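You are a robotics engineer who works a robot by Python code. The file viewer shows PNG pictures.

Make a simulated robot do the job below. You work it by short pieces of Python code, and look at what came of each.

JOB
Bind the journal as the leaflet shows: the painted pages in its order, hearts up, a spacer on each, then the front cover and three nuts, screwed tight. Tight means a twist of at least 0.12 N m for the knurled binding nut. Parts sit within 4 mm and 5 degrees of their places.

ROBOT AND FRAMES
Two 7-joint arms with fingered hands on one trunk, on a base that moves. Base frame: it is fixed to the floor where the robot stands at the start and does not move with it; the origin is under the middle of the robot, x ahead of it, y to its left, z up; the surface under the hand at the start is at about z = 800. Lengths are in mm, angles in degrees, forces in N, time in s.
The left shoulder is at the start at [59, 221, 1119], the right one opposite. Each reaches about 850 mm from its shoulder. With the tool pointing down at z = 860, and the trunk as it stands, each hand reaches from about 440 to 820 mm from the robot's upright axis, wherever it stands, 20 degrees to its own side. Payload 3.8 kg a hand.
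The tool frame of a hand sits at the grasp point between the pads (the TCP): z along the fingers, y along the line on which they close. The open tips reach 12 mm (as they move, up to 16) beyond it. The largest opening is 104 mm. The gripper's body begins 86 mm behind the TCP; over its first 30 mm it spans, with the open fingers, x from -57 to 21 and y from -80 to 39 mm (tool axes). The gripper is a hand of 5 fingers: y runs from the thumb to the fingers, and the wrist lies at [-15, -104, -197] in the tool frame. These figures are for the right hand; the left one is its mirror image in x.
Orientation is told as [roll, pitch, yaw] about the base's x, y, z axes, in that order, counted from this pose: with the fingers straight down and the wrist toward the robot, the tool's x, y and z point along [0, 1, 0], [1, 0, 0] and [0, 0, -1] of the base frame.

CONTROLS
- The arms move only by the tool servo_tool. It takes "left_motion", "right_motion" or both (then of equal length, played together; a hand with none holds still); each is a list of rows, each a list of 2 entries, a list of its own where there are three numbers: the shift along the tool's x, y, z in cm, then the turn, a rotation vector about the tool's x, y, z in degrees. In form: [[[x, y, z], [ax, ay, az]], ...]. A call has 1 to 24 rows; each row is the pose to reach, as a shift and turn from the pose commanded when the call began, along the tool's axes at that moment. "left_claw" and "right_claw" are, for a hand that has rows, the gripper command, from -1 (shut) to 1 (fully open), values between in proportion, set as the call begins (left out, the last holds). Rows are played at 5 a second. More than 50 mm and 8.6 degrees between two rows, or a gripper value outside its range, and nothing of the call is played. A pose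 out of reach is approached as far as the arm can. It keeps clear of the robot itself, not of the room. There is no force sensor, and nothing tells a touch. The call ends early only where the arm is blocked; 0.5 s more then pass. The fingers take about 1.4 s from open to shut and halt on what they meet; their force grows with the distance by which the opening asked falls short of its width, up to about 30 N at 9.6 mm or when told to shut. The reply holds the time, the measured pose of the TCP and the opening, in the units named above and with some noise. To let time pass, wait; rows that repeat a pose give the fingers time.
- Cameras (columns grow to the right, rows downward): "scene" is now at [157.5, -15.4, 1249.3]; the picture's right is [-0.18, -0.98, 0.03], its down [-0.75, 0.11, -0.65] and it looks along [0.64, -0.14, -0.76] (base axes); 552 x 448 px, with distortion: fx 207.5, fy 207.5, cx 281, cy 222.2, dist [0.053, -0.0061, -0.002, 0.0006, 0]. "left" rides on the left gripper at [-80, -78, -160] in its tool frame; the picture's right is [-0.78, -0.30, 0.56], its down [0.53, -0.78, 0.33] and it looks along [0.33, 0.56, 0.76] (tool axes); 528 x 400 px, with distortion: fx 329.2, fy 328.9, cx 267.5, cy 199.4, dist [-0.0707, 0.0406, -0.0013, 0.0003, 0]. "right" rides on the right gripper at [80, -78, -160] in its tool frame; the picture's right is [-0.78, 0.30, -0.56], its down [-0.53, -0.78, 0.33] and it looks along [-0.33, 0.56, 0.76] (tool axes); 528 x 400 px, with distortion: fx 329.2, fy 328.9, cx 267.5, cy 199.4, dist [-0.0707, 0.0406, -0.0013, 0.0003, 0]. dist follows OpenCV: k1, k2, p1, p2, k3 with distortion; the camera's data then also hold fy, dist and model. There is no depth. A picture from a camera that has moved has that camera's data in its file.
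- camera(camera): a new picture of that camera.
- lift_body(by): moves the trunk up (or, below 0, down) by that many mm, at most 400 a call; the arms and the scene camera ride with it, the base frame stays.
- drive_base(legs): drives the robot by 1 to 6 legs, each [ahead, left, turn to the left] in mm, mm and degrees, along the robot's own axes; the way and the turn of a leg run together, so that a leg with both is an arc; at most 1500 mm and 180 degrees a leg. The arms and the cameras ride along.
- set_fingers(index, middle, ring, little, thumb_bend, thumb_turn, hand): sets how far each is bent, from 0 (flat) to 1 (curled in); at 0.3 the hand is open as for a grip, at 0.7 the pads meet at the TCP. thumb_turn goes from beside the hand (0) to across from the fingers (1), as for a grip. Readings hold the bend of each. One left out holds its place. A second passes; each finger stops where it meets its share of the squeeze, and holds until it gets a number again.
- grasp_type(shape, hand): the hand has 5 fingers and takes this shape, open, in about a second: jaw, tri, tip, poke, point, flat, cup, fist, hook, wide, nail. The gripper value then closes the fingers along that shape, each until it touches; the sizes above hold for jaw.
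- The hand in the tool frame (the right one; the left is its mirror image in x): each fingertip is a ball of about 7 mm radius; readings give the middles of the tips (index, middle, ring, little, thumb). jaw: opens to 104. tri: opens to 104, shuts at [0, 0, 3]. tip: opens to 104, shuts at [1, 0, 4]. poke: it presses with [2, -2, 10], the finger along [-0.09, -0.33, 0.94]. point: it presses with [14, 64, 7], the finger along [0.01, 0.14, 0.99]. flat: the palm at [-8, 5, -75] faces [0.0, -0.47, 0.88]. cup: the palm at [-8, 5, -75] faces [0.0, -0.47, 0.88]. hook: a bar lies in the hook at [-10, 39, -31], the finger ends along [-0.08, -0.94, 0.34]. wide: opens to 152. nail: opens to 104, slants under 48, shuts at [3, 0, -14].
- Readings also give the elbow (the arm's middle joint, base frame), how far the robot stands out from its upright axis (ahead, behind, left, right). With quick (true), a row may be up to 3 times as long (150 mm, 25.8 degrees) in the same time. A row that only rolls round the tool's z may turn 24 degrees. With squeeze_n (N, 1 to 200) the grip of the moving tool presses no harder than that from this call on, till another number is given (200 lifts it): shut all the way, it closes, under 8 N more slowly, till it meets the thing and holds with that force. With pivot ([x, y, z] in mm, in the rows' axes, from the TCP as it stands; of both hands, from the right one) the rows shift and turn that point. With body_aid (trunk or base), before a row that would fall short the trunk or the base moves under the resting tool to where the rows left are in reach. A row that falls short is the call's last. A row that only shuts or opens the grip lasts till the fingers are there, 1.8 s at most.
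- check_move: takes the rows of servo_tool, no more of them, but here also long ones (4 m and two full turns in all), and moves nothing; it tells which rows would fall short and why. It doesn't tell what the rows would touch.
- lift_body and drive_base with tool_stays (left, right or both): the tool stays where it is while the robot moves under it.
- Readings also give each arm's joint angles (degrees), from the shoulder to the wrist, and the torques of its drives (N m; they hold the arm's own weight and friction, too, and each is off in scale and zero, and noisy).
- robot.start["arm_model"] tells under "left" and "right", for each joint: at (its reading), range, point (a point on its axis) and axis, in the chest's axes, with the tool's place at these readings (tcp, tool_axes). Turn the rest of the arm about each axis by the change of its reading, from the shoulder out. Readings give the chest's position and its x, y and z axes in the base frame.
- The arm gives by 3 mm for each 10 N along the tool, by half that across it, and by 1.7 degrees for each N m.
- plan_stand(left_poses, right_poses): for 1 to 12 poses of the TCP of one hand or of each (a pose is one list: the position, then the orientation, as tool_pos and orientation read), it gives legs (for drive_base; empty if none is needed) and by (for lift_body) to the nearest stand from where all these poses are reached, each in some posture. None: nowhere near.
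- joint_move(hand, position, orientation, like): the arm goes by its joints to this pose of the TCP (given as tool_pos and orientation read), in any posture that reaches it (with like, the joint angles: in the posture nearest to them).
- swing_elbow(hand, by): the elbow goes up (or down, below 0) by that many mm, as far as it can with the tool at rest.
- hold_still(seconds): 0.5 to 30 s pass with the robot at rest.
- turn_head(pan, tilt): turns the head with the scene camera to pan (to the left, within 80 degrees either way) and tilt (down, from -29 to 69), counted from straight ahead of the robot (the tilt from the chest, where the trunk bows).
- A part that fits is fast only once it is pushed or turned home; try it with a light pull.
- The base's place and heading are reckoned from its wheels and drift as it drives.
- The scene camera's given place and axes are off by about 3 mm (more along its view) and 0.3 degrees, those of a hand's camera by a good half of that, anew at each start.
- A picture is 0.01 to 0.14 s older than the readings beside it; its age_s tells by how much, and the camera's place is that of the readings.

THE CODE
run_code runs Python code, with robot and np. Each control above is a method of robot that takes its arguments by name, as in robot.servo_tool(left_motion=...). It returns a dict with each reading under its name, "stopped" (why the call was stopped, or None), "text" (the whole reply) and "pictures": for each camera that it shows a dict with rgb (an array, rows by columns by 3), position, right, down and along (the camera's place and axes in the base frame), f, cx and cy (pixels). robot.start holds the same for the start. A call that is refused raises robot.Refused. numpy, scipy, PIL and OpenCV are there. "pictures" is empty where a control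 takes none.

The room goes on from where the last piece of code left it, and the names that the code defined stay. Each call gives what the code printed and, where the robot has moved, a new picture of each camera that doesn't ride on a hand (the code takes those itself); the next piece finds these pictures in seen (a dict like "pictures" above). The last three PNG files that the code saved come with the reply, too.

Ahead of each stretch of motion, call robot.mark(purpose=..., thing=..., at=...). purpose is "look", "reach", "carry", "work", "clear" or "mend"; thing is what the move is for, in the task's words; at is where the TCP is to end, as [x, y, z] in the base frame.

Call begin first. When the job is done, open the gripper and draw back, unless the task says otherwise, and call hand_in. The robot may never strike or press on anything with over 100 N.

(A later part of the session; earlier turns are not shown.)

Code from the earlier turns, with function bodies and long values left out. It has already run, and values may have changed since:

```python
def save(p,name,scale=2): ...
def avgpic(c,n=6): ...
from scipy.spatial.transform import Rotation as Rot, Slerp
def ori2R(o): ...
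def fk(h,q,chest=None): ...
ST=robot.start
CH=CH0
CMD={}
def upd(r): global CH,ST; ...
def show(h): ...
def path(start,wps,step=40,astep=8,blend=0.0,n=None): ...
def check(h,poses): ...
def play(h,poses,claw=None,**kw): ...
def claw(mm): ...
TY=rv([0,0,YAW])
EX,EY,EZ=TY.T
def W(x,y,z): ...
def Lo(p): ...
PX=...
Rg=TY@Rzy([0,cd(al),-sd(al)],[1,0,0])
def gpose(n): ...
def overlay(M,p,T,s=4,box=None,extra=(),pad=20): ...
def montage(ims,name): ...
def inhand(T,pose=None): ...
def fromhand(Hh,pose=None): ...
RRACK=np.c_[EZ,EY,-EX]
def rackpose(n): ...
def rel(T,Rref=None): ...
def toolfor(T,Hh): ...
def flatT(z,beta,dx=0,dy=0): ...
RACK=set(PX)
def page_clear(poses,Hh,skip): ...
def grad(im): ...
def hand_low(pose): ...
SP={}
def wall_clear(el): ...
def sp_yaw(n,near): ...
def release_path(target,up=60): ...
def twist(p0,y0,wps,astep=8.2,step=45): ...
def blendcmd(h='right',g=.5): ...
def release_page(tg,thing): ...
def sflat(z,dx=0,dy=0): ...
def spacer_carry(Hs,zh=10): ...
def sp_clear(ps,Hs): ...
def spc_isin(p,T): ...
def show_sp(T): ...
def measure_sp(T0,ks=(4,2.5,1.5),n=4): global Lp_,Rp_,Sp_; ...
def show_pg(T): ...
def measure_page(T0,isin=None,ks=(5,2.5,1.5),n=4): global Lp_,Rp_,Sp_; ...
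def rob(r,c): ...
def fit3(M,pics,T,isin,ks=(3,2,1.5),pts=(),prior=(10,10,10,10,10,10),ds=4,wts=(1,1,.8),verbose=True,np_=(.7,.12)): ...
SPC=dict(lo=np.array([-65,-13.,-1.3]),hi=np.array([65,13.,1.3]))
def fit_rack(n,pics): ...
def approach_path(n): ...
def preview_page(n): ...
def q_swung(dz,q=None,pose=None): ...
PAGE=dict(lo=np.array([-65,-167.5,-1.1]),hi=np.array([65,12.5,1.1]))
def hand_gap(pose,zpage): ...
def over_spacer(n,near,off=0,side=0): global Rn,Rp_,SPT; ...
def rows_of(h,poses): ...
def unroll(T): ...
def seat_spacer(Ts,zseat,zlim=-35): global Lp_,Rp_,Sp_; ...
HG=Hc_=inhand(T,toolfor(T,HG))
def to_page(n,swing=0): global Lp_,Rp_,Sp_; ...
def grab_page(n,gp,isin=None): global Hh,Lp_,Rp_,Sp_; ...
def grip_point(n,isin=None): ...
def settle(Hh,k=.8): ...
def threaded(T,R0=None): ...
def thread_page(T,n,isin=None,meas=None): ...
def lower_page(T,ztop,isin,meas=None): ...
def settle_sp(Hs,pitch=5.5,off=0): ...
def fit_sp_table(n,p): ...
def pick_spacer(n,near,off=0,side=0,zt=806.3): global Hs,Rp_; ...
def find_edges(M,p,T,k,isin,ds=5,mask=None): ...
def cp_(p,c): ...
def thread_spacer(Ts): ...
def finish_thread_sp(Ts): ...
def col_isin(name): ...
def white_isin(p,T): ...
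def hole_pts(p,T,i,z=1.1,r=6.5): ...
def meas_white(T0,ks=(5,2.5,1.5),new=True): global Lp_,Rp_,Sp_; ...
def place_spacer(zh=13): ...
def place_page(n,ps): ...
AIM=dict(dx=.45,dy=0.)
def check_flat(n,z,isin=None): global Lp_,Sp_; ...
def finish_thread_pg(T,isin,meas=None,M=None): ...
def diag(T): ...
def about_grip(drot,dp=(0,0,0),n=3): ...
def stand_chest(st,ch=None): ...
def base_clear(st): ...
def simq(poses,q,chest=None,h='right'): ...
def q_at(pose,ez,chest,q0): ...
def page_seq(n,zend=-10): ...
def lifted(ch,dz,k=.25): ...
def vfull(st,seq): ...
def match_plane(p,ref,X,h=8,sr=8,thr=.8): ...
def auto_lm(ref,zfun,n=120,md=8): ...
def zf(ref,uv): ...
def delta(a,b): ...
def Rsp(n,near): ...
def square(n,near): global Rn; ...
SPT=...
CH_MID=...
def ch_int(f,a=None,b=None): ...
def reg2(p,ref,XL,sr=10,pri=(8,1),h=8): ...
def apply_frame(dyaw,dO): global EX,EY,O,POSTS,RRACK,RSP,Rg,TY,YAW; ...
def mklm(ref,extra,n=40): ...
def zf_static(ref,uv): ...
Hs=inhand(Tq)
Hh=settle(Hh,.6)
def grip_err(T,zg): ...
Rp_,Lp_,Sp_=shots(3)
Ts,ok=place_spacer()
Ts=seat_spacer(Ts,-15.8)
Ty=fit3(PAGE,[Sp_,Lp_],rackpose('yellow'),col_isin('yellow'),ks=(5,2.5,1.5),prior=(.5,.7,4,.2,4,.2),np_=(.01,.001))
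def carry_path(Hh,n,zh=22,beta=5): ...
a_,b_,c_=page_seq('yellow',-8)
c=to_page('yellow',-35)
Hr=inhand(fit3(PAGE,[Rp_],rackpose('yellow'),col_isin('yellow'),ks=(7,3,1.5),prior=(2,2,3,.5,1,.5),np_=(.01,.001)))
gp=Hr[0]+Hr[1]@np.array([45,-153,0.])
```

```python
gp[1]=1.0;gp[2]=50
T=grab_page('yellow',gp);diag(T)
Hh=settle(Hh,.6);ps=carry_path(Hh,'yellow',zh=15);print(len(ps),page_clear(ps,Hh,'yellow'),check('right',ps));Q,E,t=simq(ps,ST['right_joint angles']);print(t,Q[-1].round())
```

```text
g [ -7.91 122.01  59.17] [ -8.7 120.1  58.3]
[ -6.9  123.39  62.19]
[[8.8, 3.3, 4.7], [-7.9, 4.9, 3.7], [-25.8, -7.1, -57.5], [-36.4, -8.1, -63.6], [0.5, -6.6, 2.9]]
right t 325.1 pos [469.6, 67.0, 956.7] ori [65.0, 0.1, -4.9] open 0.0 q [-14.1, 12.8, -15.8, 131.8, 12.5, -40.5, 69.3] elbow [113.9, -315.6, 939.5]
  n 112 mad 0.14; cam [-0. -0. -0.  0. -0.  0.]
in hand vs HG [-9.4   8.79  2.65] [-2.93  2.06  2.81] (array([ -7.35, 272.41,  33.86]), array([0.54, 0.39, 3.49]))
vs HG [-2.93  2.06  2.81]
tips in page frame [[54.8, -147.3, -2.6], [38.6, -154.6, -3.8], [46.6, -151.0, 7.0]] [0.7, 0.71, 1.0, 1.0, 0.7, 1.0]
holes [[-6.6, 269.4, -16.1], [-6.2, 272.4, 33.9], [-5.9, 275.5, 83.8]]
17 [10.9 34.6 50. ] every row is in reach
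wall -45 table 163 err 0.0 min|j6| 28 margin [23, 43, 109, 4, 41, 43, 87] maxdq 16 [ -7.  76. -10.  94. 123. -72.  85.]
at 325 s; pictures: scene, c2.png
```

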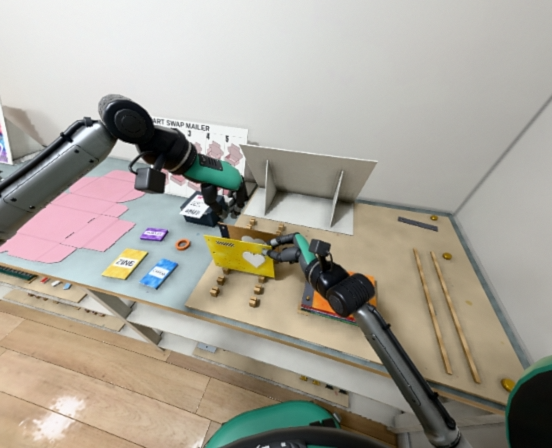

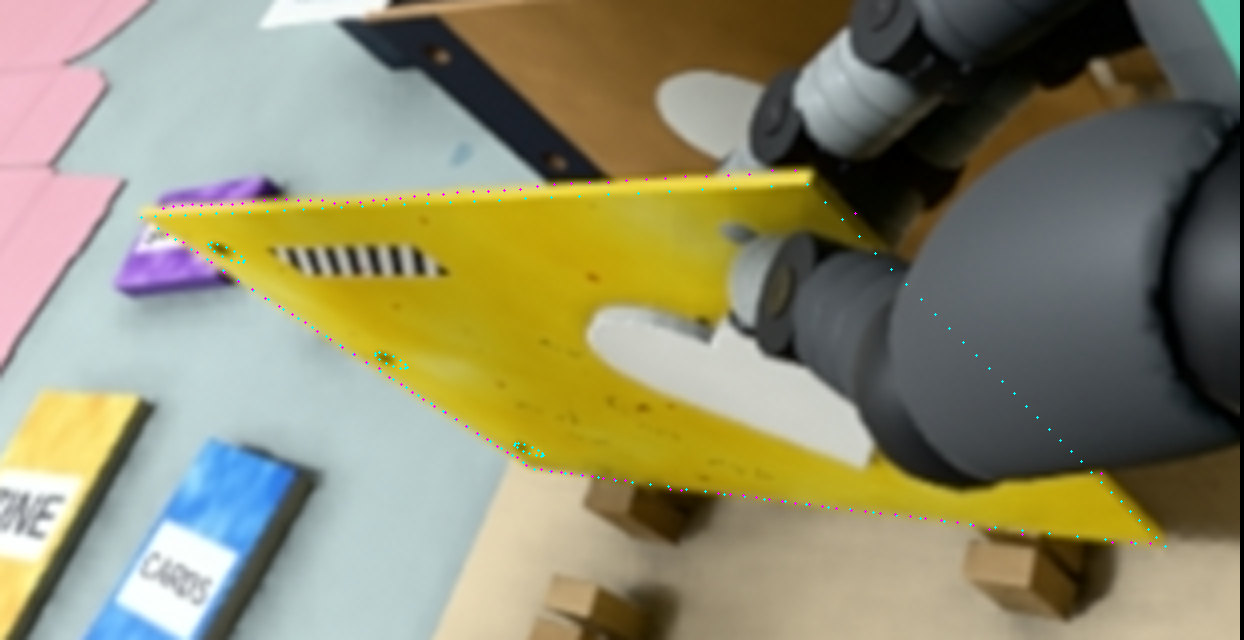

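```python
print([ (round(wall_clear(e)),e.round().tolist()) for e in E])
def q_swung2(dz,q): return q_swung(dz,q)
for k in (0,3,5,7,9,11):
    q0=np.array(ST['right_joint angles']) if k==0 else Q[k-1]
    for dz in (-15,-30,-50,-80):
        q1=q_swung(dz,q0);e1=fk('right',q1)[2][3];Q2_,E2,t=simq(ps[k:],q1);print(k,dz,e1.round(),t)
```

```text
[(111, [119.0, -354.0, 950.0]), (74, [123.0, -392.0, 968.0]), (35, [119.0, -430.0, 995.0]), (-1, [110.0, -466.0, 1033.0]), (-21, [106.0, -486.0, 1060.0]), (-27, [110.0, -492.0, 1069.0]), (-31, [119.0, -497.0, 1075.0]), (-35, [129.0, -501.0, 1081.0]), (-39, [140.0, -506.0, 1088.0]), (-41, [152.0, -509.0, 1095.0]), (-43, [164.0, -512.0, 1103.0]), (-45, [177.0, -515.0, 1110.0]), (-45, [191.0, -516.0, 1119.0]), (-45, [207.0, -517.0, 1128.0]), (-42, [226.0, -516.0, 1141.0]), (-37, [250.0, -512.0, 1156.0]), (-27, [261.0, -503.0, 1140.0])]
0 -15 [  88. -285.  936.] wall -13 table 179 err 0.0 min|j6| 39 margin [33, 34, 114, 4, 60, 27, 80] maxdq 12
0 -30 [  89. -285.  936.] wall -12 table 179 err 0.0 min|j6| 39 margin [33, 34, 114, 4, 61, 27, 80] maxdq 12
0 -50 [  90. -284.  935.] wall -12 table 180 err 0.0 min|j6| 39 margin [33, 33, 114, 4, 61, 27, 80] maxdq 12
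0 -80 [  91. -283.  935.] wall -11 table 180 err 0.0 min|j6| 40 margin [33, 33, 114, 4, 61, 27, 80] maxdq 12
3 -15 [ 107. -408.  980.] wall -30 table 214 err 0.0 min|j6| 34 margin [29, 56, 113, 4, 52, 34, 82] maxdq 9
3 -30 [  94. -379.  965.] wall -6 table 177 err 0.0 min|j6| 41 margin [34, 48, 115, 4, 63, 25, 79] maxdq 8
3 -50 [  76. -317.  945.] wall 51 table 128 err 0.0 min|j6| 53 margin [41, 34, 115, 4, 78, 10, 79] maxdq 7
3 -80 [  68. -249.  938.] wall 84 table 110 err 0.0 min|j6| 64 margin [48, 20, 112, 4, 86, 4, 80] maxdq 7
5 -15 [  99. -474. 1045.] wall -38 table 233 err 0.0 min|j6| 36 margin [26, 65, 111, 6, 47, 39, 84] maxdq 11
5 -30 [  92. -460. 1030.] wall -30 table 215 err 0.0 min|j6| 40 margin [29, 61, 113, 6, 52, 34, 82] maxdq 9
5 -50 [  84. -438. 1010.] wall -15 table 188 err 0.0 min|j6| 45 margin [32, 55, 114, 6, 59, 28, 80] maxdq 6
5 -80 [  75. -395.  980.] wall 17 table 152 err 0.0 min|j6| 54 margin [38, 46, 115, 6, 70, 18, 79] maxdq 7
7 -15 [ 114. -487. 1060.] wall -39 table 235 err 0.0 min|j6| 47 margin [27, 70, 111, 9, 46, 40, 85] maxdq 12
7 -30 [ 110. -476. 1045.] wall -33 table 221 err 0.0 min|j6| 50 margin [30, 67, 112, 9, 51, 36, 83] maxdq 9
7 -50 [ 104. -458. 1025.] wall -20 table 196 err 0.0 min|j6| 55 margin [34, 62, 114, 9, 57, 30, 81] maxdq 7
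7 -80 [  99. -425.  995.] wall 6 table 162 err 0.0 min|j6| 63 margin [39, 54, 115, 9, 67, 21, 79] maxdq 6
9 -15 [ 137. -497. 1073.] wall -39 table 235 err 0.0 min|j6| 56 margin [29, 75, 111, 14, 46, 40, 85] maxdq 12
9 -30 [ 134. -488. 1058.] wall -33 table 221 err 0.0 min|j6| 60 margin [32, 73, 112, 14, 51, 36, 83] maxdq 9
9 -50 [ 131. -473. 1038.] wall -21 table 198 err 0.0 min|j6| 64 margin [36, 68, 114, 14, 57, 30, 81] maxdq 7
9 -80 [ 128. -446. 1008.] wall 2 table 166 err 0.0 min|j6| 72 margin [42, 61, 115, 14, 66, 22, 79] maxdq 6
11 -15 [ 162. -505. 1088.] wall -39 table 237 err 0.0 min|j6| 65 margin [31, 75, 112, 22, 46, 39, 85] maxdq 12
11 -30 [ 159. -497. 1073.] wall -33 table 221 err 0.0 min|j6| 68 margin [35, 78, 113, 22, 51, 36, 83] maxdq 9
11 -50 [ 157. -485. 1053.] wall -21 table 198 err 0.0 min|j6| 72 margin [39, 74, 115, 22, 57, 30, 81] maxdq 7
11 -80 [ 156. -461. 1023.] wall 0 table 168 err 0.0 min|j6| 79 margin [45, 67, 116, 22, 65, 23, 79] maxdq 6
at 325 s; pictures: none, as the robot has not moved
```

```python
play('right',ps[:2]);show('right');e=np.array(ST['right_elbow']);print(wall_clear(e))
q=np.array(ST['right_joint angles']);best=None
for dz in (-20,-25,-30,-35,-40,-50,-60):
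    q1=q_swung(dz,q);Q2_,E2,t=simq(ps[2:],q1);wc=min(wall_clear(x) for x in E2);print(dz,fk('right',q1)[2][3].round(),t)
    if best is None and wc>55: best=dz
print(best)
if best is not None:
    upd(robot.swing_elbow(hand='right',by=best));show('right')
    Q,E,t=simq(ps[2:],ST['right_joint angles']);print(t,[round(wall_clear(x)) for x in E])
```

```text
right t 326.1 pos [486.2, -12.7, 986.7] ori [65.1, 0.1, -4.8] open 0.0 q [-19.3, 26.3, -1.4, 138.4, 30.5, -40.1, 69.1] elbow [123.0, -390.5, 966.1]
75.22500000000002
-20 [  94. -336.  948.] wall 1 table 169 err 0.0 min|j6| 42 margin [35, 42, 115, 4, 65, 23, 79] maxdq 12
-25 [  84. -312.  943.] wall 26 table 147 err 0.0 min|j6| 48 margin [38, 36, 115, 4, 72, 16, 79] maxdq 11
-30 [  69. -263.  939.] wall 72 table 120 err 0.0 min|j6| 56 margin [44, 25, 114, 4, 82, 6, 79] maxdq 10
-35 [  69. -262.  939.] wall 72 table 120 err 0.0 min|j6| 56 margin [44, 25, 114, 4, 82, 6, 79] maxdq 10
-40 [  70. -262.  939.] wall 72 table 119 err 0.0 min|j6| 56 margin [44, 25, 114, 4, 82, 6, 79] maxdq 10
-50 [  70. -262.  939.] wall 72 table 119 err 0.0 min|j6| 56 margin [44, 25, 114, 4, 82, 6, 79] maxdq 10
-60 [  71. -262.  938.] wall 73 table 119 err 0.0 min|j6| 56 margin [44, 25, 114, 4, 83, 6, 79] maxdq 10
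-30
right t 327.2 pos [486.2, -13.0, 986.5] ori [65.1, 0.1, -4.8] open 0.0 q [-19.1, 7.7, 3.1, 138.3, 35.9, -49.3, 48.9] elbow [80.1, -309.6, 940.6]
wall 28 table 144 err 0.0 min|j6| 48 margin [39, 35, 115, 4, 73, 15, 79] maxdq 11 [121, 93, 79, 71, 63, 56, 48, 42, 36, 31, 29, 28, 29, 32, 36]
at 327 s; pictures: scene
```

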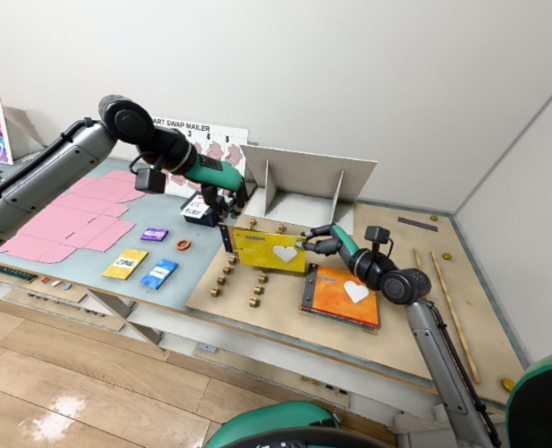

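```python
play('right',ps[2:7]);show('right');Q,E,t=simq(ps[7:],ST['right_joint angles']);wc=min(wall_clear(x) for x in E);print(t,wall_clear(np.array(ST['right_elbow'])))
if wc<26:
    q=np.array(ST['right_joint angles'])
    for dz in (-15,-20,-25,-30,-40,-50,-60,-80):
        Q,E,t=simq(ps[7:],q_swung(dz,q));wc=min(wall_clear(x) for x in E)
        if wc>48: break
    print(dz,t);upd(robot.swing_elbow(hand='right',by=dz));show('right')
    Q,E,t=simq(ps[7:],ST['right_joint angles']);wc=min(wall_clear(x) for x in E);print(t)
if wc>=26:
    play('right',ps[7:]);show('right');blendcmd()
    T=measure_page(fromhand(Hh),col_isin('yellow'),ks=(12,6,3,2,1.5));diag(T)
```

```text
right t 328.7 pos [495.5, -144.8, 990.1] ori [64.2, 17.1, -6.7] open 0.0 q [-26.9, 26.7, 29.5, 136.1, 68.1, -59.3, 57.7] elbow [98.1, -415.4, 989.6]
wall 14 table 156 err 0.0 min|j6| 64 margin [41, 53, 115, 10, 69, 19, 79] maxdq 6 48.45749999999998
-25 wall 50 table 130 err 0.0 min|j6| 72 margin [46, 44, 115, 10, 78, 10, 79] maxdq 6
right t 329.4 pos [495.9, -144.7, 990.5] ori [64.2, 16.9, -6.6] open 0.0 q [-21.3, 17.6, 30.3, 136.2, 64.8, -68.0, 53.4] elbow [96.9, -369.3, 961.8]
wall 54 table 128 err 0.0 min|j6| 73 margin [47, 44, 115, 10, 79, 10, 79] maxdq 6
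right t 331.9 pos [503.9, -212.9, 895.4] ori [-31.1, 82.4, -104.2] open 0.0 q [-3.2, 43.4, 15.2, 93.4, 90.8, -100.3, 93.5] elbow [222.8, -436.2, 1010.7]
  n 104 mad 0.12;  n 88 mad 0.15;  n 137 mad 0.13; cam [-0.5 -1.1 -0.1  0.1  0.   0.1]
page (array([ 6.34,  0.15, 23.08]), array([-3.06,  2.85, -0.91]))
vs HG [0.8  3.51 1.79]
tips in page frame [[52.4, -147.4, -4.5], [37.0, -155.2, -4.6], [44.7, -150.8, 6.1]] [0.7, 0.71, 1.0, 1.0, 0.7, 1.0]
holes [[-43.6, 1.0, 24.4], [6.3, 0.1, 22.0], [56.2, -0.8, 19.5]]
at 332 s; pictures: scene, c1.png
```

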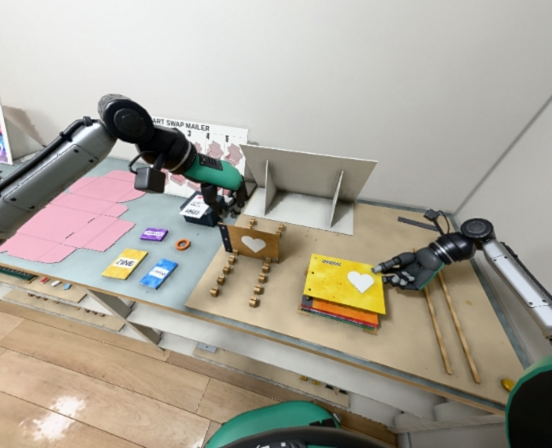

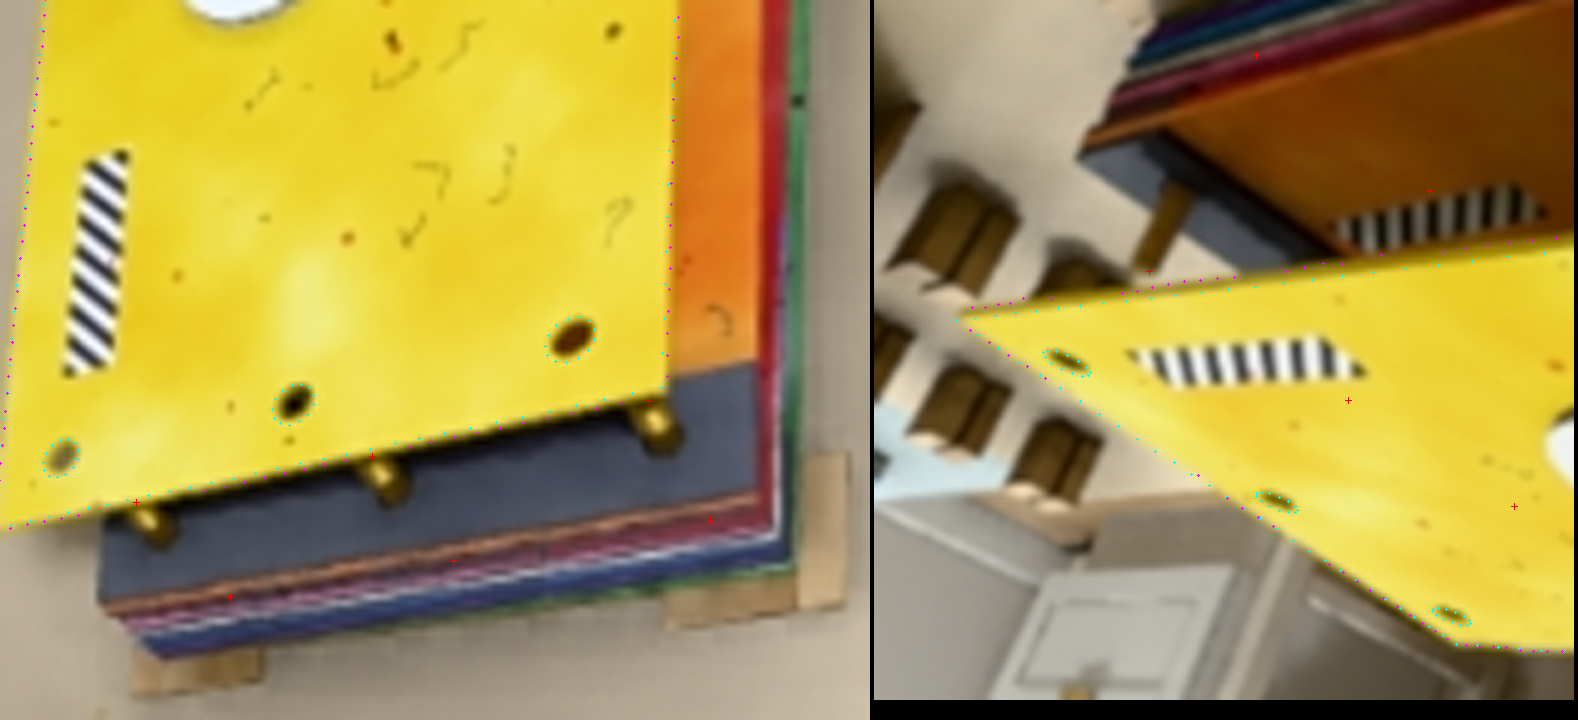

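```python
def aimT(T,zb,zp,M=None):
    Hc=inhand(T,CMD['right']);ps=[toolfor(flatT(z,b_,**AIM),Hc) for z,b_ in zb]
    Q,E,t=simq(ps,ST['right_joint angles']);g=min(hand_gap(p_,zp) for p_ in ps);print(t,'gap',round(g,1))
    assert g>7 and min(wall_clear(e) for e in E)>15 and 'every' in check('right',ps)
    play('right',ps);return fromhand(Hc,CMD['right'])
T=measure_page(aimT(T,((15,4.5),(8,5.7),(5,6.2)),-17),col_isin('yellow'),ks=(9,4,2,1.5));diag(T)
```

```text
wall 33 table 145 err 0.0 min|j6| 98 margin [61, 66, 131, 48, 75, 16, 79] maxdq 0 gap 14.4
  n 91 mad 0.13;  n 96 mad 0.12;  n 131 mad 0.12; cam [-0.4 -1.  -0.2  0.  -0.   0.1]
page (array([1.34, 2.36, 5.03]), array([-5.47, -2.53, -0.78]))
vs HG [1.61 1.37 0.88]
tips in page frame [[52.6, -146.8, -3.9], [37.6, -153.5, -3.9], [45.2, -150.3, 6.2]] [0.7, 0.71, 1.0, 1.0, 0.7, 1.0]
holes [[-48.6, 2.8, 1.7], [1.4, 2.3, 3.9], [51.3, 1.7, 6.2]]
at 333 s; pictures: scene, c1.png
```

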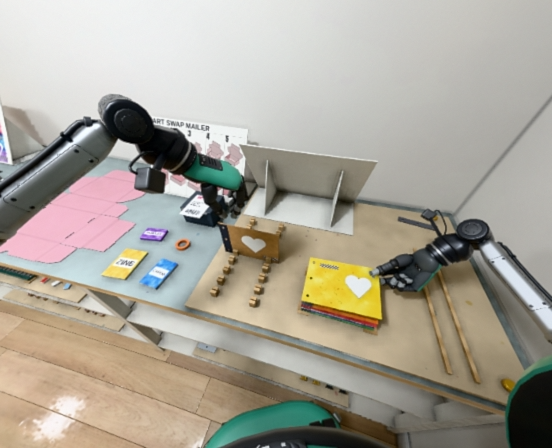

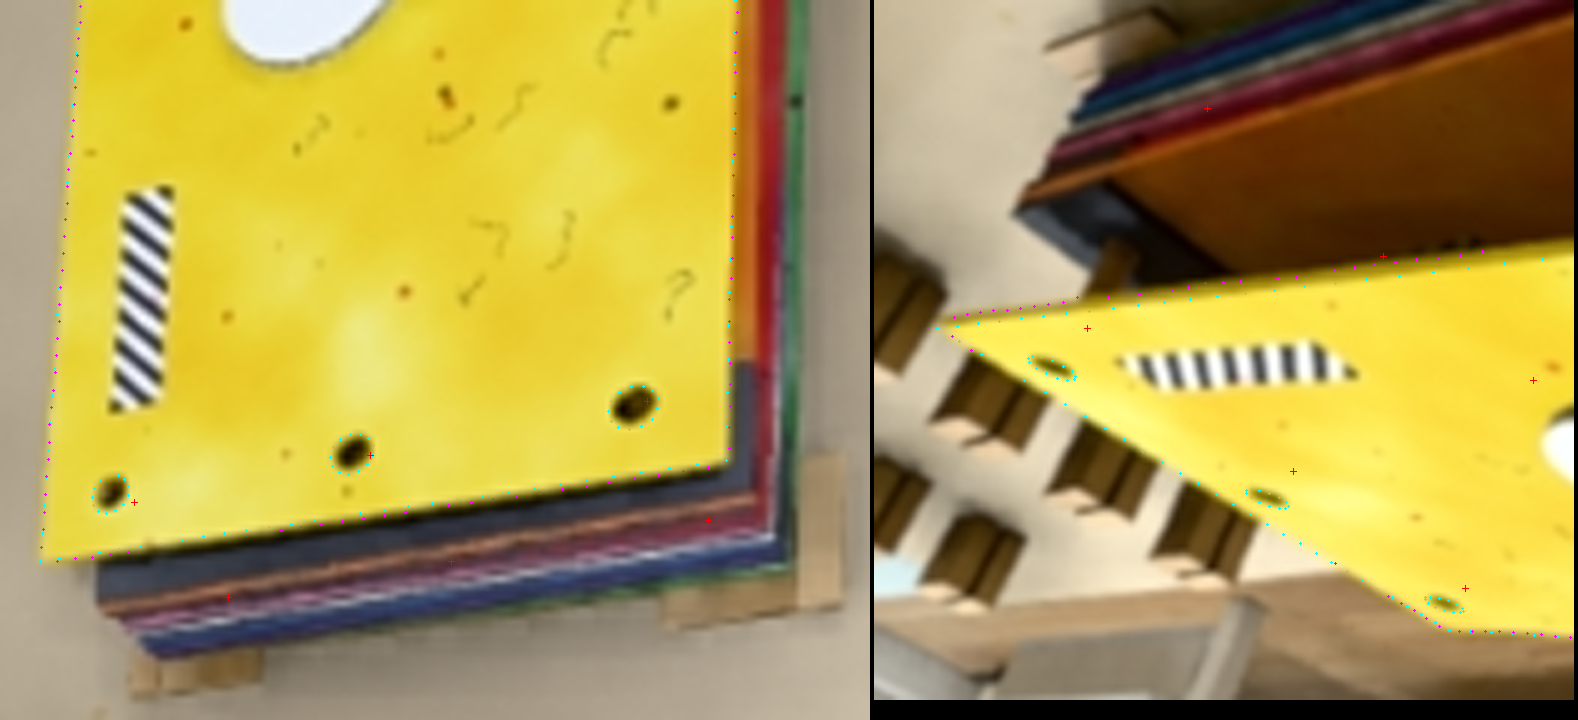

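```python
T=measure_page(aimT(T,((4.5,6.2),(3.5,6.4)),-17),col_isin('yellow'));diag(T);l,a_=rel(T)
if max(abs(l[0]),abs(l[1]))<2.0 and abs(a_[2])<.9:
    T=measure_page(aimT(T,((l[2]-1,6.6),(0,7.4),(-6,9.2)),-17),col_isin('yellow'),ks=(9,4,2,1.5));diag(T);print(threaded(T))
```

```text
wall 34 table 145 err 0.0 min|j6| 100 margin [64, 68, 134, 50, 76, 14, 78] maxdq 0 gap 14.3
  n 90 mad 0.08;  n 95 mad 0.1;  n 134 mad 0.18; cam [ 0.5 -0.5 -0.5  0.   0.1  0.1]
page (array([-0.47, -0.65,  3.05]), array([-6.07, -0.38,  0.28]))
vs HG [1.91 0.79 1.21]
tips in page frame [[51.7, -145.9, -3.6], [36.7, -153.0, -3.2], [44.5, -150.2, 6.2]] [0.7, 0.71, 1.0, 1.0, 0.7, 1.0]
holes [[-50.5, -1.0, 1.6], [-0.5, -0.8, 2.0], [49.5, -0.5, 2.3]]
wall 33 table 145 err 0.0 min|j6| 100 margin [64, 68, 134, 49, 76, 14, 75] maxdq 1 gap 14.3
  n 98 mad 0.11;  n 96 mad 0.08;  n 131 mad 0.16; cam [-0.2 -0.6 -0.6 -0.   0.   0.1]
page (array([ 0.78,  0.26, -2.91]), array([-8.32, -0.01, -0.23]))
vs HG [2.85 0.82 1.09]
tips in page frame [[51.8, -145.5, -4.5], [36.8, -152.6, -3.9], [44.6, -149.7, 5.4]] [0.7, 0.71, 1.0, 1.0, 0.7, 1.0]
holes [[-49.2, 0.3, -4.0], [0.8, 0.1, -4.0], [50.8, -0.1, -4.0]]
True
at 334 s; pictures: scene, c1.png
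```

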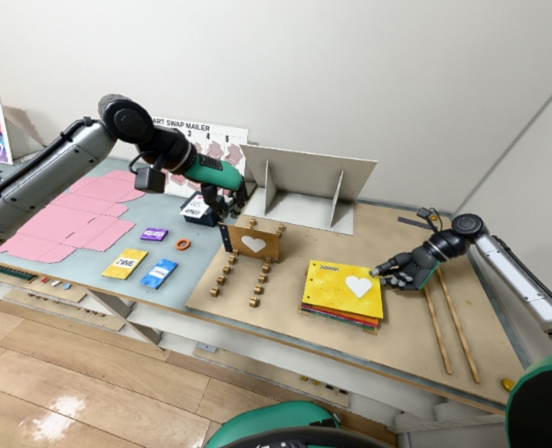

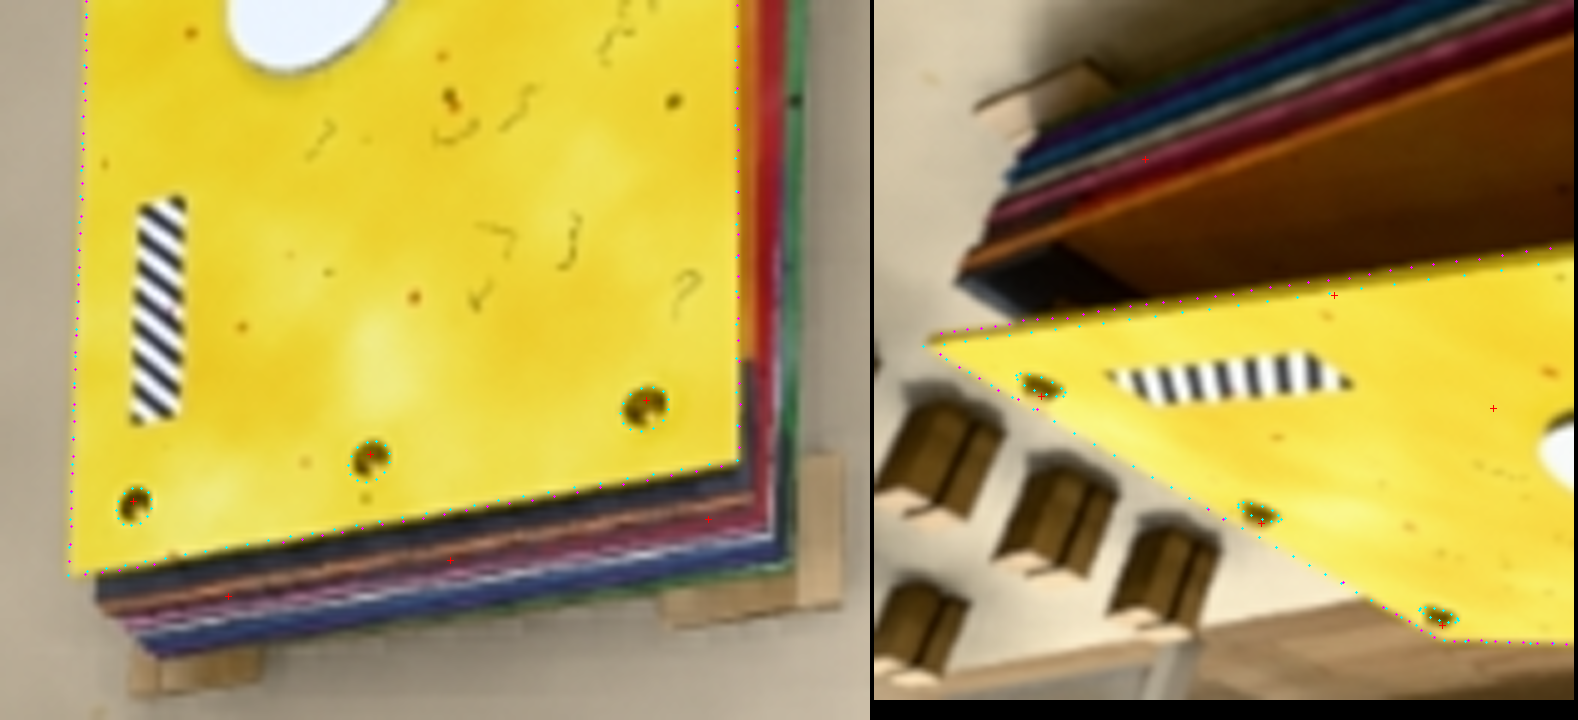

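```python
T=measure_page(aimT(T,((-7,9.5),(-11,10.7)),-17),col_isin('yellow'),ks=(9,4,2,1.5));diag(T)
SP['H']=fit3(SPC,[Sp_,Lp_],SP['H'],spc_isin,ks=(3,2,1.5),prior=(5,5,.3,.01,.01,3),ds=3,np_=(.01,.001));print(SP['H'][0],sp_yaw('H',0))
for TILT in (0,-5,-8):
    Rn=Rsp('H',0);pg=SP['H'][0]+Rn@np.array([0,.8,0]);tg=(np.r_[pg[:2],868],Rn);p2=release_path(tg)+[(np.r_[pg[:2],z],Rn) for z in (840,820,805)]
    Q,E,t=simq(p2,ST['right_joint angles']);print(TILT,t,Q[-1].round(),check('right',p2)[:150])
```

```text
wall 32 table 147 err 0.0 min|j6| 100 margin [65, 69, 136, 48, 78, 14, 73] maxdq 0 gap 13.6
  n 106 mad 0.11;  n 99 mad 0.08;  n 134 mad 0.11; cam [-0.4 -0.8 -0.2  0.  -0.   0.1]
page (array([ 1.19,  0.15, -9.61]), array([-10.05,  -0.03,  -0.15]))
vs HG [3.42 1.   0.86]
tips in page frame [[52.1, -145.8, -3.3], [37.1, -152.9, -2.8], [44.9, -149.8, 6.6]] [0.7, 0.71, 1.0, 1.0, 0.7, 1.0]
holes [[-48.8, 0.1, -10.7], [1.2, -0.0, -10.7], [51.2, -0.2, -10.7]]
  n 82 mad 0.6;  n 64 mad 0.39; cam [-0.  0.  0. -0. -0.  0.]
[ 815.58 -433.51  812.95] -11.415327990434434
0 wall 17 table 161 err 4.1 min|j6| 34 margin [64, 60, 120, 6, 74, 12, 74] maxdq 15 [ 64.  37. -27.   8.  48. -34.  -6.] right hand would fall short: row 20 (row 20: the arm is stretched; short by 9.0 mm and 0.0 degrees; the last pose is in reach with the trunk moved by 
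-5 wall 17 table 161 err 4.3 min|j6| 33 margin [64, 58, 116, 3, 74, 12, 74] maxdq 12 [ 66.  35. -31.   5.  43. -34.  -2.] right hand would fall short: row 20 (row 20: the arm is stretched; short by 6.0 mm and 0.0 degrees; the last pose is in reach with the trunk moved by 
-8 wall 17 table 161 err 2.4 min|j6| 35 margin [64, 59, 113, 9, 74, 11, 74] maxdq 10 [ 64.  36. -34.  11.  39. -35.   4.] every row is in reach
at 335 s; pictures: scene, c1.png
```

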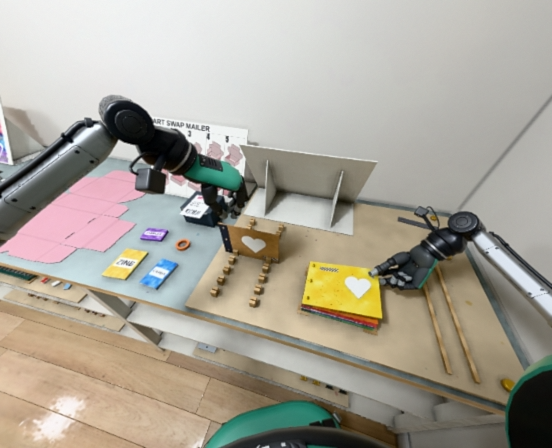

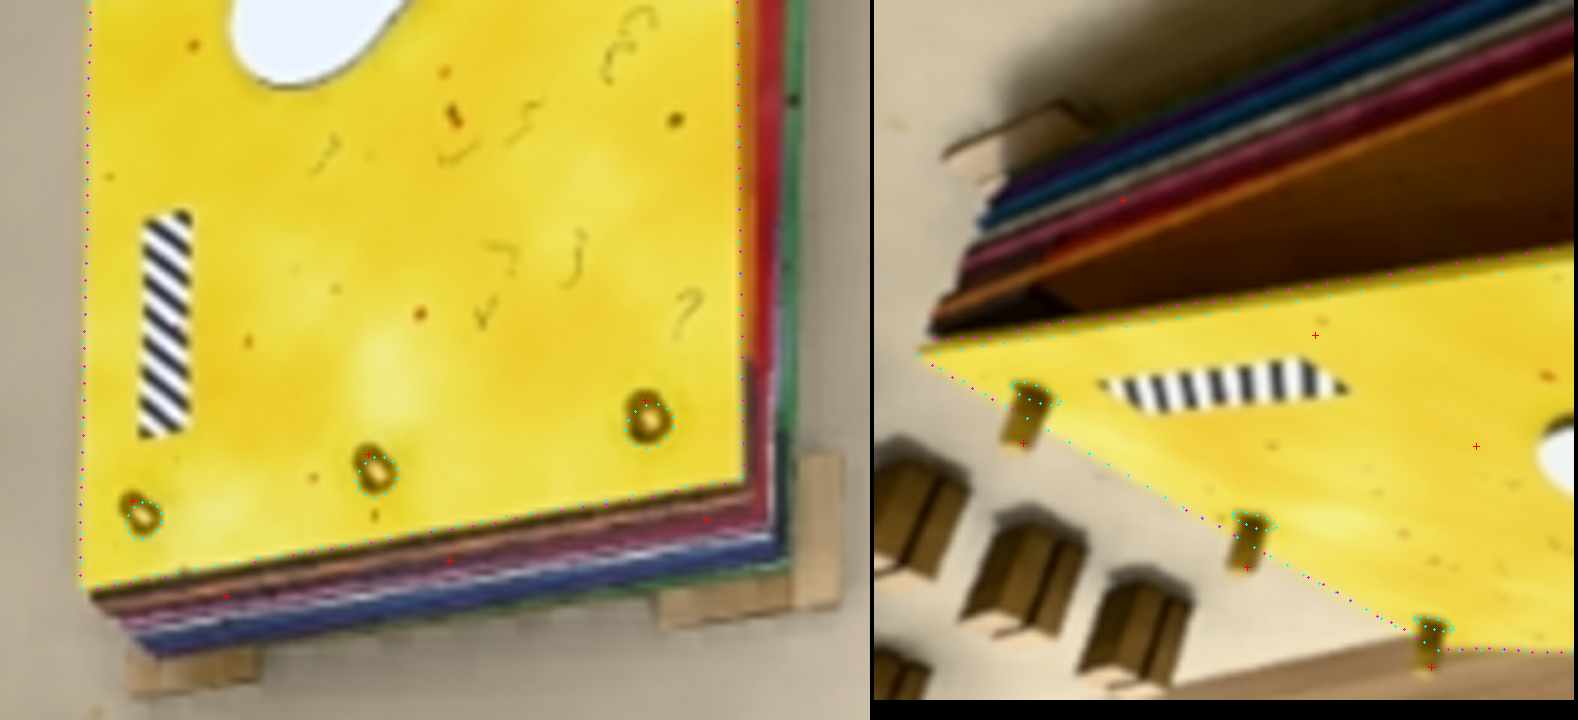

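```python
CH_HI=CH
def release_path(target,up=60,dirl=None):
    p0,R_=CMD['right'];d=R_[:,2].copy();d[2]=0;d/=np.linalg.norm(d)
    if dirl is not None: d=-TY@np.r_[dirl,0]/np.linalg.norm(dirl)
    a1=[(p0+EZ*2-d*k,R_) for k in(9,19,29,39)]
    sl=Slerp([0,1],Rot.from_matrix([R_,target[1]]))
    m=p0-d*50+EZ*35;m[:2]=.75*m[:2]+.25*target[0][:2]
    return a1+path(a1[-1],[(m,sl(.2).as_matrix()),target],step=45,astep=8,blend=.8)
TILT=0;Rn=Rsp('H',0);pg=SP['H'][0]+Rn@np.array([0,.8,0]);tg=(np.r_[pg[:2]-[10,0],915],Rn)
p2=release_path(tg,dirl=(.68,-.73));Q,E,t=simq(p2,ST['right_joint angles']);print(t,[round(wall_clear(e)) for e in E],check('right',p2));q=Q[-1]
ch=ch_int(.5,CH_HI,CH_MID)
Q,E,t=simq([(np.r_[pg[:2],z],Rn) for z in (890,868,840,820,805,830)],q,ch);print('H',t,Q[-2].round(),E[-2].round());q=Q[-1]
sv=CMD['right'];CMD['right']=(np.r_[pg[:2],830],Rn);p3=spacer_carry(Hs,13);CMD['right']=sv
Q,E,t=simq(p3,q,ch);print('carry',t,[round(wall_clear(e)) for e in E],E[-1].round())
P_SP=(W(-1,2,30),ori2R([0,0,85.5]));a_,b_,c_=page_seq('cover',-3)
for ez in (940,970,1000):
    q0,e=q_at(P_SP,ez,ch,Q[-1]);print('cover',ez,round(e,1),simq(a_+b_+c_,q0,ch)[2])
for ez in (990,1010,1030):
    q0,e=q_at(P_SP,ez,CH_HI,Q[-1]);print('cover hi',ez,round(e,1),simq(a_+b_+c_,q0,CH_HI)[2])
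```

```text
wall 22 table 160 err 0.0 min|j6| 56 margin [65, 73, 122, 46, 75, 12, 74] maxdq 8 [23, 23, 24, 24, 28, 34, 41, 48, 53, 58, 62, 65, 68, 70, 73, 76, 80] every row is in reach
H wall 76 table 164 err 0.0 min|j6| 48 margin [116, 73, 122, 39, 118, 55, 158] maxdq 4 [ 52.  50. -25.  41.  46. -49.  11.] [ 388. -386. 1047.]
carry wall -23 table 145 err 0.0 min|j6| 43 margin [71, 62, 120, 20, 79, 50, 149] maxdq 12 [53, 27, 7, -7, -16, -21, -23, -23, -20, -14, -3, 13, 33] [ 316. -447. 1029.]
cover 940 0.0 wall 37 table 50 err 0.0 min|j6| 53 margin [61, 13, 110, 3, 75, 2, 71] maxdq 8
cover 970 0.0 wall 29 table 67 err 0.0 min|j6| 49 margin [54, 23, 112, 3, 72, 4, 71] maxdq 9
cover 1000 0.0 wall 8 table 83 err 0.0 min|j6| 46 margin [47, 32, 111, 3, 65, 11, 71] maxdq 10
cover hi 990 0.0 wall 58 table 106 err 0.0 min|j6| 45 margin [53, 13, 114, 11, 83, 3, 78] maxdq 8
cover hi 1010 0.0 wall 47 table 117 err 0.0 min|j6| 42 margin [48, 20, 116, 11, 80, 6, 78] maxdq 9
cover hi 1030 0.0 wall 28 table 129 err 0.0 min|j6| 39 margin [44, 26, 117, 11, 73, 11, 77] maxdq 10
at 335 s; pictures: scene
```

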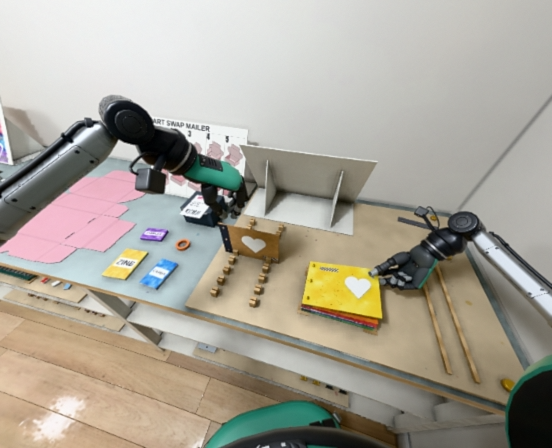

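```python
TILT=-10;Rn=Rsp('H',0);pg=SP['H'][0]+Rn@np.array([0,.8,0]);tg=(np.r_[pg[:2]-[3,0],868],Rn)
p2=release_path(tg,dirl=(.68,-.73));Q,E,t=simq(p2,ST['right_joint angles']);t2=check('right',p2);print(t,t2,[Lo(p_[0]).round().tolist() for p_ in p2])
if 'every' in t2 and min(wall_clear(e) for e in E)>18:
    robot.mark(purpose='clear',thing='the yellow page',at=tg[0].tolist())
    p0,R_=CMD['right'];play('right',[(p0+EZ*1,R_),(p0+EZ*2,R_)]+p2,claw=claw(11));show('right');blendcmd();RACK.discard('yellow')
    T=check_flat('yellow',-13.8)
    Rp_=cp_(avgpic('right',4),'right');save(Rp_,'right.png');SP['H']=fit_sp_table('H',Rp_);print(SP['H'][0],sp_yaw('H',0))
```

```text
wall 22 table 160 err 0.0 min|j6| 51 margin [65, 71, 112, 37, 75, 10, 74] maxdq 10 every row is in reach [[54.0, -157.0, 20.0], [61.0, -165.0, 20.0], [68.0, -172.0, 20.0], [74.0, -179.0, 20.0], [106.0, -198.0, 33.0], [137.0, -216.0, 45.0], [163.0, -232.0, 50.0], [185.0, -244.0, 47.0], [207.0, -255.0, 42.0], [228.0, -267.0, 37.0], [249.0, -279.0, 32.0], [271.0, -290.0, 27.0], [292.0, -302.0, 22.0], [313.0, -313.0, 17.0], [335.0, -325.0, 12.0], [356.0, -337.0, 7.0], [377.0, -348.0, 2.0]]
right t 340.2 pos [813.0, -433.0, 866.1] ori [-10.2, -0.1, -11.5] open 10.7 q [55.4, 48.0, -35.5, 39.9, 36.2, -51.6, 17.6] elbow [389.5, -375.8, 1106.6]
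  n 152 mad 0.11;  n 118 mad 0.11; cam [-0.  0. -0. -0. -0.  0.]
lies (array([  0.59,   1.28, -14.2 ]), array([-0.44,  0.23, -0.33]))
  n 69 mad 0.24; cam [-0.  0.  0. -0. -0. -0.]
[ 811.49 -431.36  813.28] -14.94244065625361
at 340 s; pictures: scene, c1.png, right.png
```

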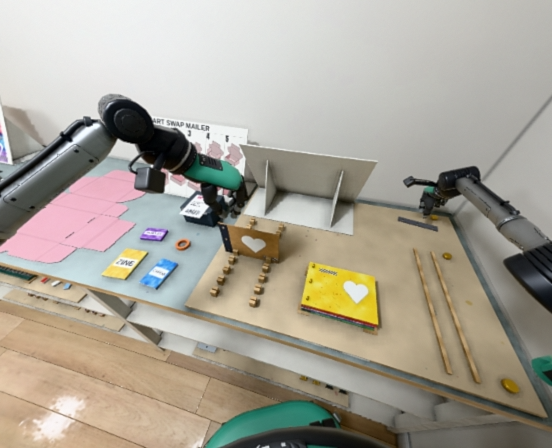

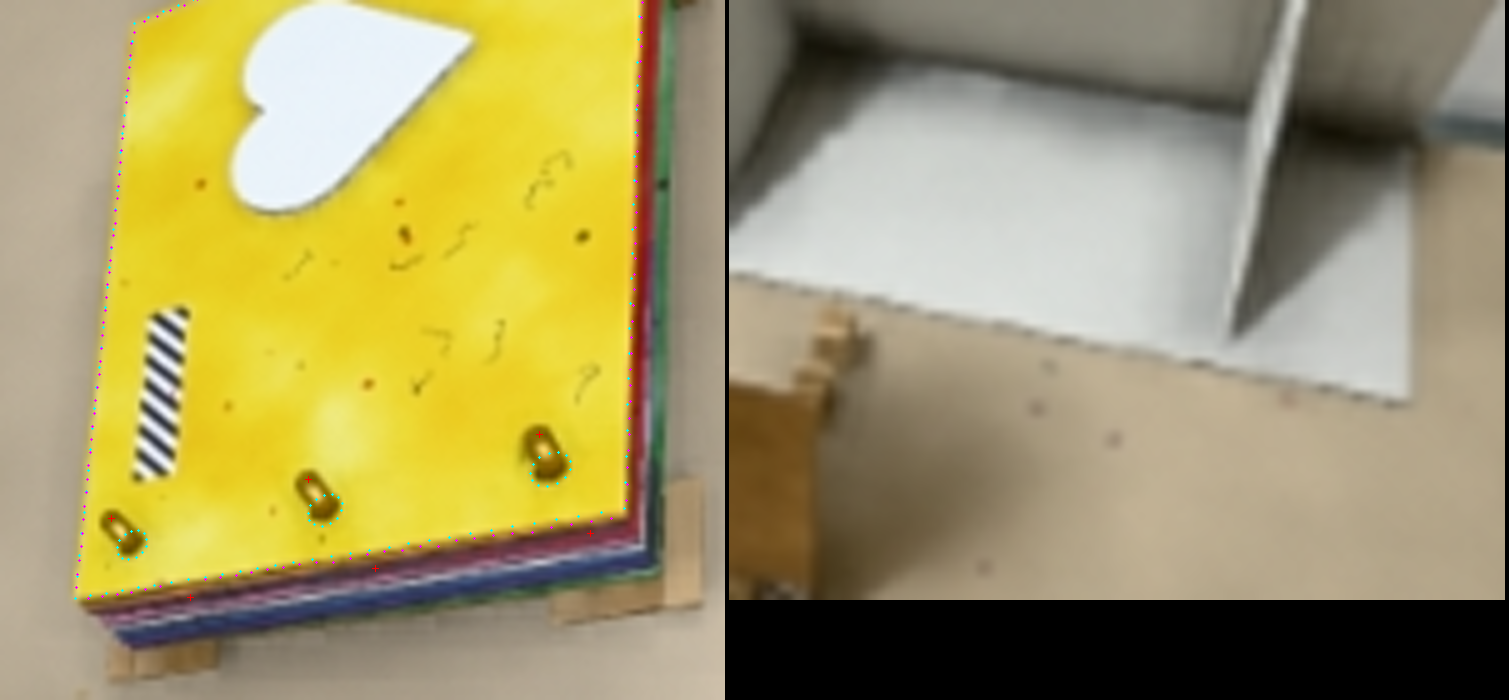

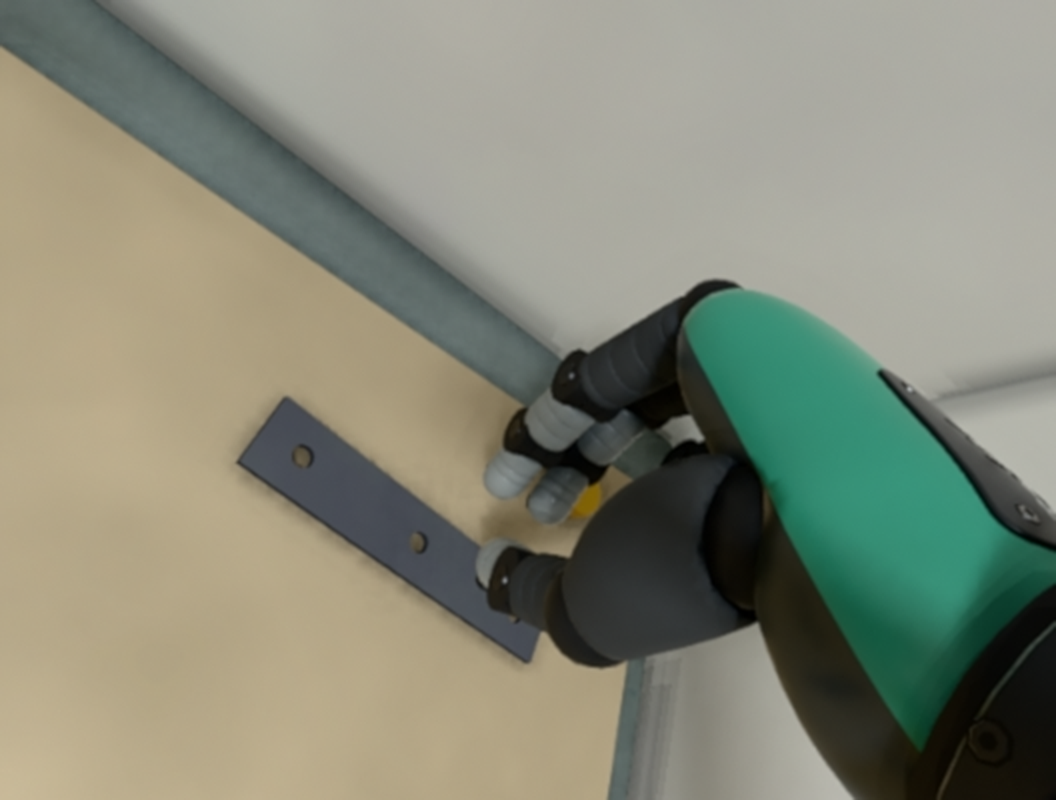

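```python
for TILT in (-8,-10,-12):
    Rn=Rsp('H',0);pg=SP['H'][0]+Rn@np.array([0,.8,0]);p2=[(np.r_[pg[:2],z],Rn) for z in (855,840,828,818,810,804.5)]
    Q,E,t=simq(p2,ST['right_joint angles']);print(TILT,t,Q[-1].round(),check('right',p2)[:150])
TILT=-10
def over_spacer(n,near,off=0,side=0):
    global Rp_,Rn,SPT
    robot.mark(purpose='reach',thing='a spacer',at=np.r_[SP[n][0][:2],808].tolist())
    upd(robot.grasp_type(shape='nail',hand='right'))
    Rn=Rsp(n,near);pg=SP[n][0]+Rn@np.array([-2+off,.8+side,0]);p0=CMD['right'][0]
    ps=[(np.r_[pg[:2]+(p0[:2]-pg[:2])*max(0,1-(i+1)/3),z],Rn) for i,z in enumerate(np.interp(np.arange(1,9),[0,6,8],[p0[2],822,816]))]
    play('right',ps,claw=claw(35),squeeze_n=200);show('right')
    Rp_=cp_(avgpic('right',3),'right');SPT=fit_sp_table(n,Rp_);h=inhand(SPT);print('in tool',h[0],ST['right_fingertips'][0],ST['right_fingertips'][4])
    montage([overlay(SPC,Rp_,SPT,4,box=(120,140,380,390))],'c2.png')
over_spacer('H',0,off=2)
Tz=fit3(SPC,[Rp_],SPT,spc_isin,ks=(4,2,1.5),prior=(8,8,5,.01,.01,5),ds=3,np_=(.01,.001));print(Tz[0],inhand(Tz)[0])
```

```text
-8 wall 117 table 220 err 0.1 min|j6| 37 margin [106, 59, 111, 9, 128, 65, 151] maxdq 8 [ 64.  36. -36.  11.  36. -37.  11.] every row is in reach
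-10 wall 120 table 220 err 0.3 min|j6| 37 margin [106, 58, 110, 9, 130, 64, 150] maxdq 8 [ 64.  35. -37.  11.  34. -37.  13.] every row is in reach
-12 wall 123 table 221 err 0.5 min|j6| 37 margin [105, 58, 109, 9, 133, 63, 150] maxdq 6 [ 65.  35. -38.  11.  31. -38.  15.] every row is in reach
right t 343.3 pos [812.8, -431.9, 816.7] ori [-9.7, 0.1, -14.9] open 34.5 q [59.1, 40.1, -36.4, 23.6, 32.8, -43.2, 18.0] elbow [404.5, -337.3, 1103.3]
  n 52 mad 0.13; cam [-0.  0.  0. -0. -0. -0.]
in tool [-0.37 -2.31  3.61] [1.8, 25.5, -14.8] [0.4, -25.4, -14.0]
  n 52 mad 0.03; cam [-0.  0.  0. -0. -0.  0.]
[ 809.84 -431.82  814.22] [-0.26 -2.88  2.56]
at 343 s; pictures: scene, c2.png
```

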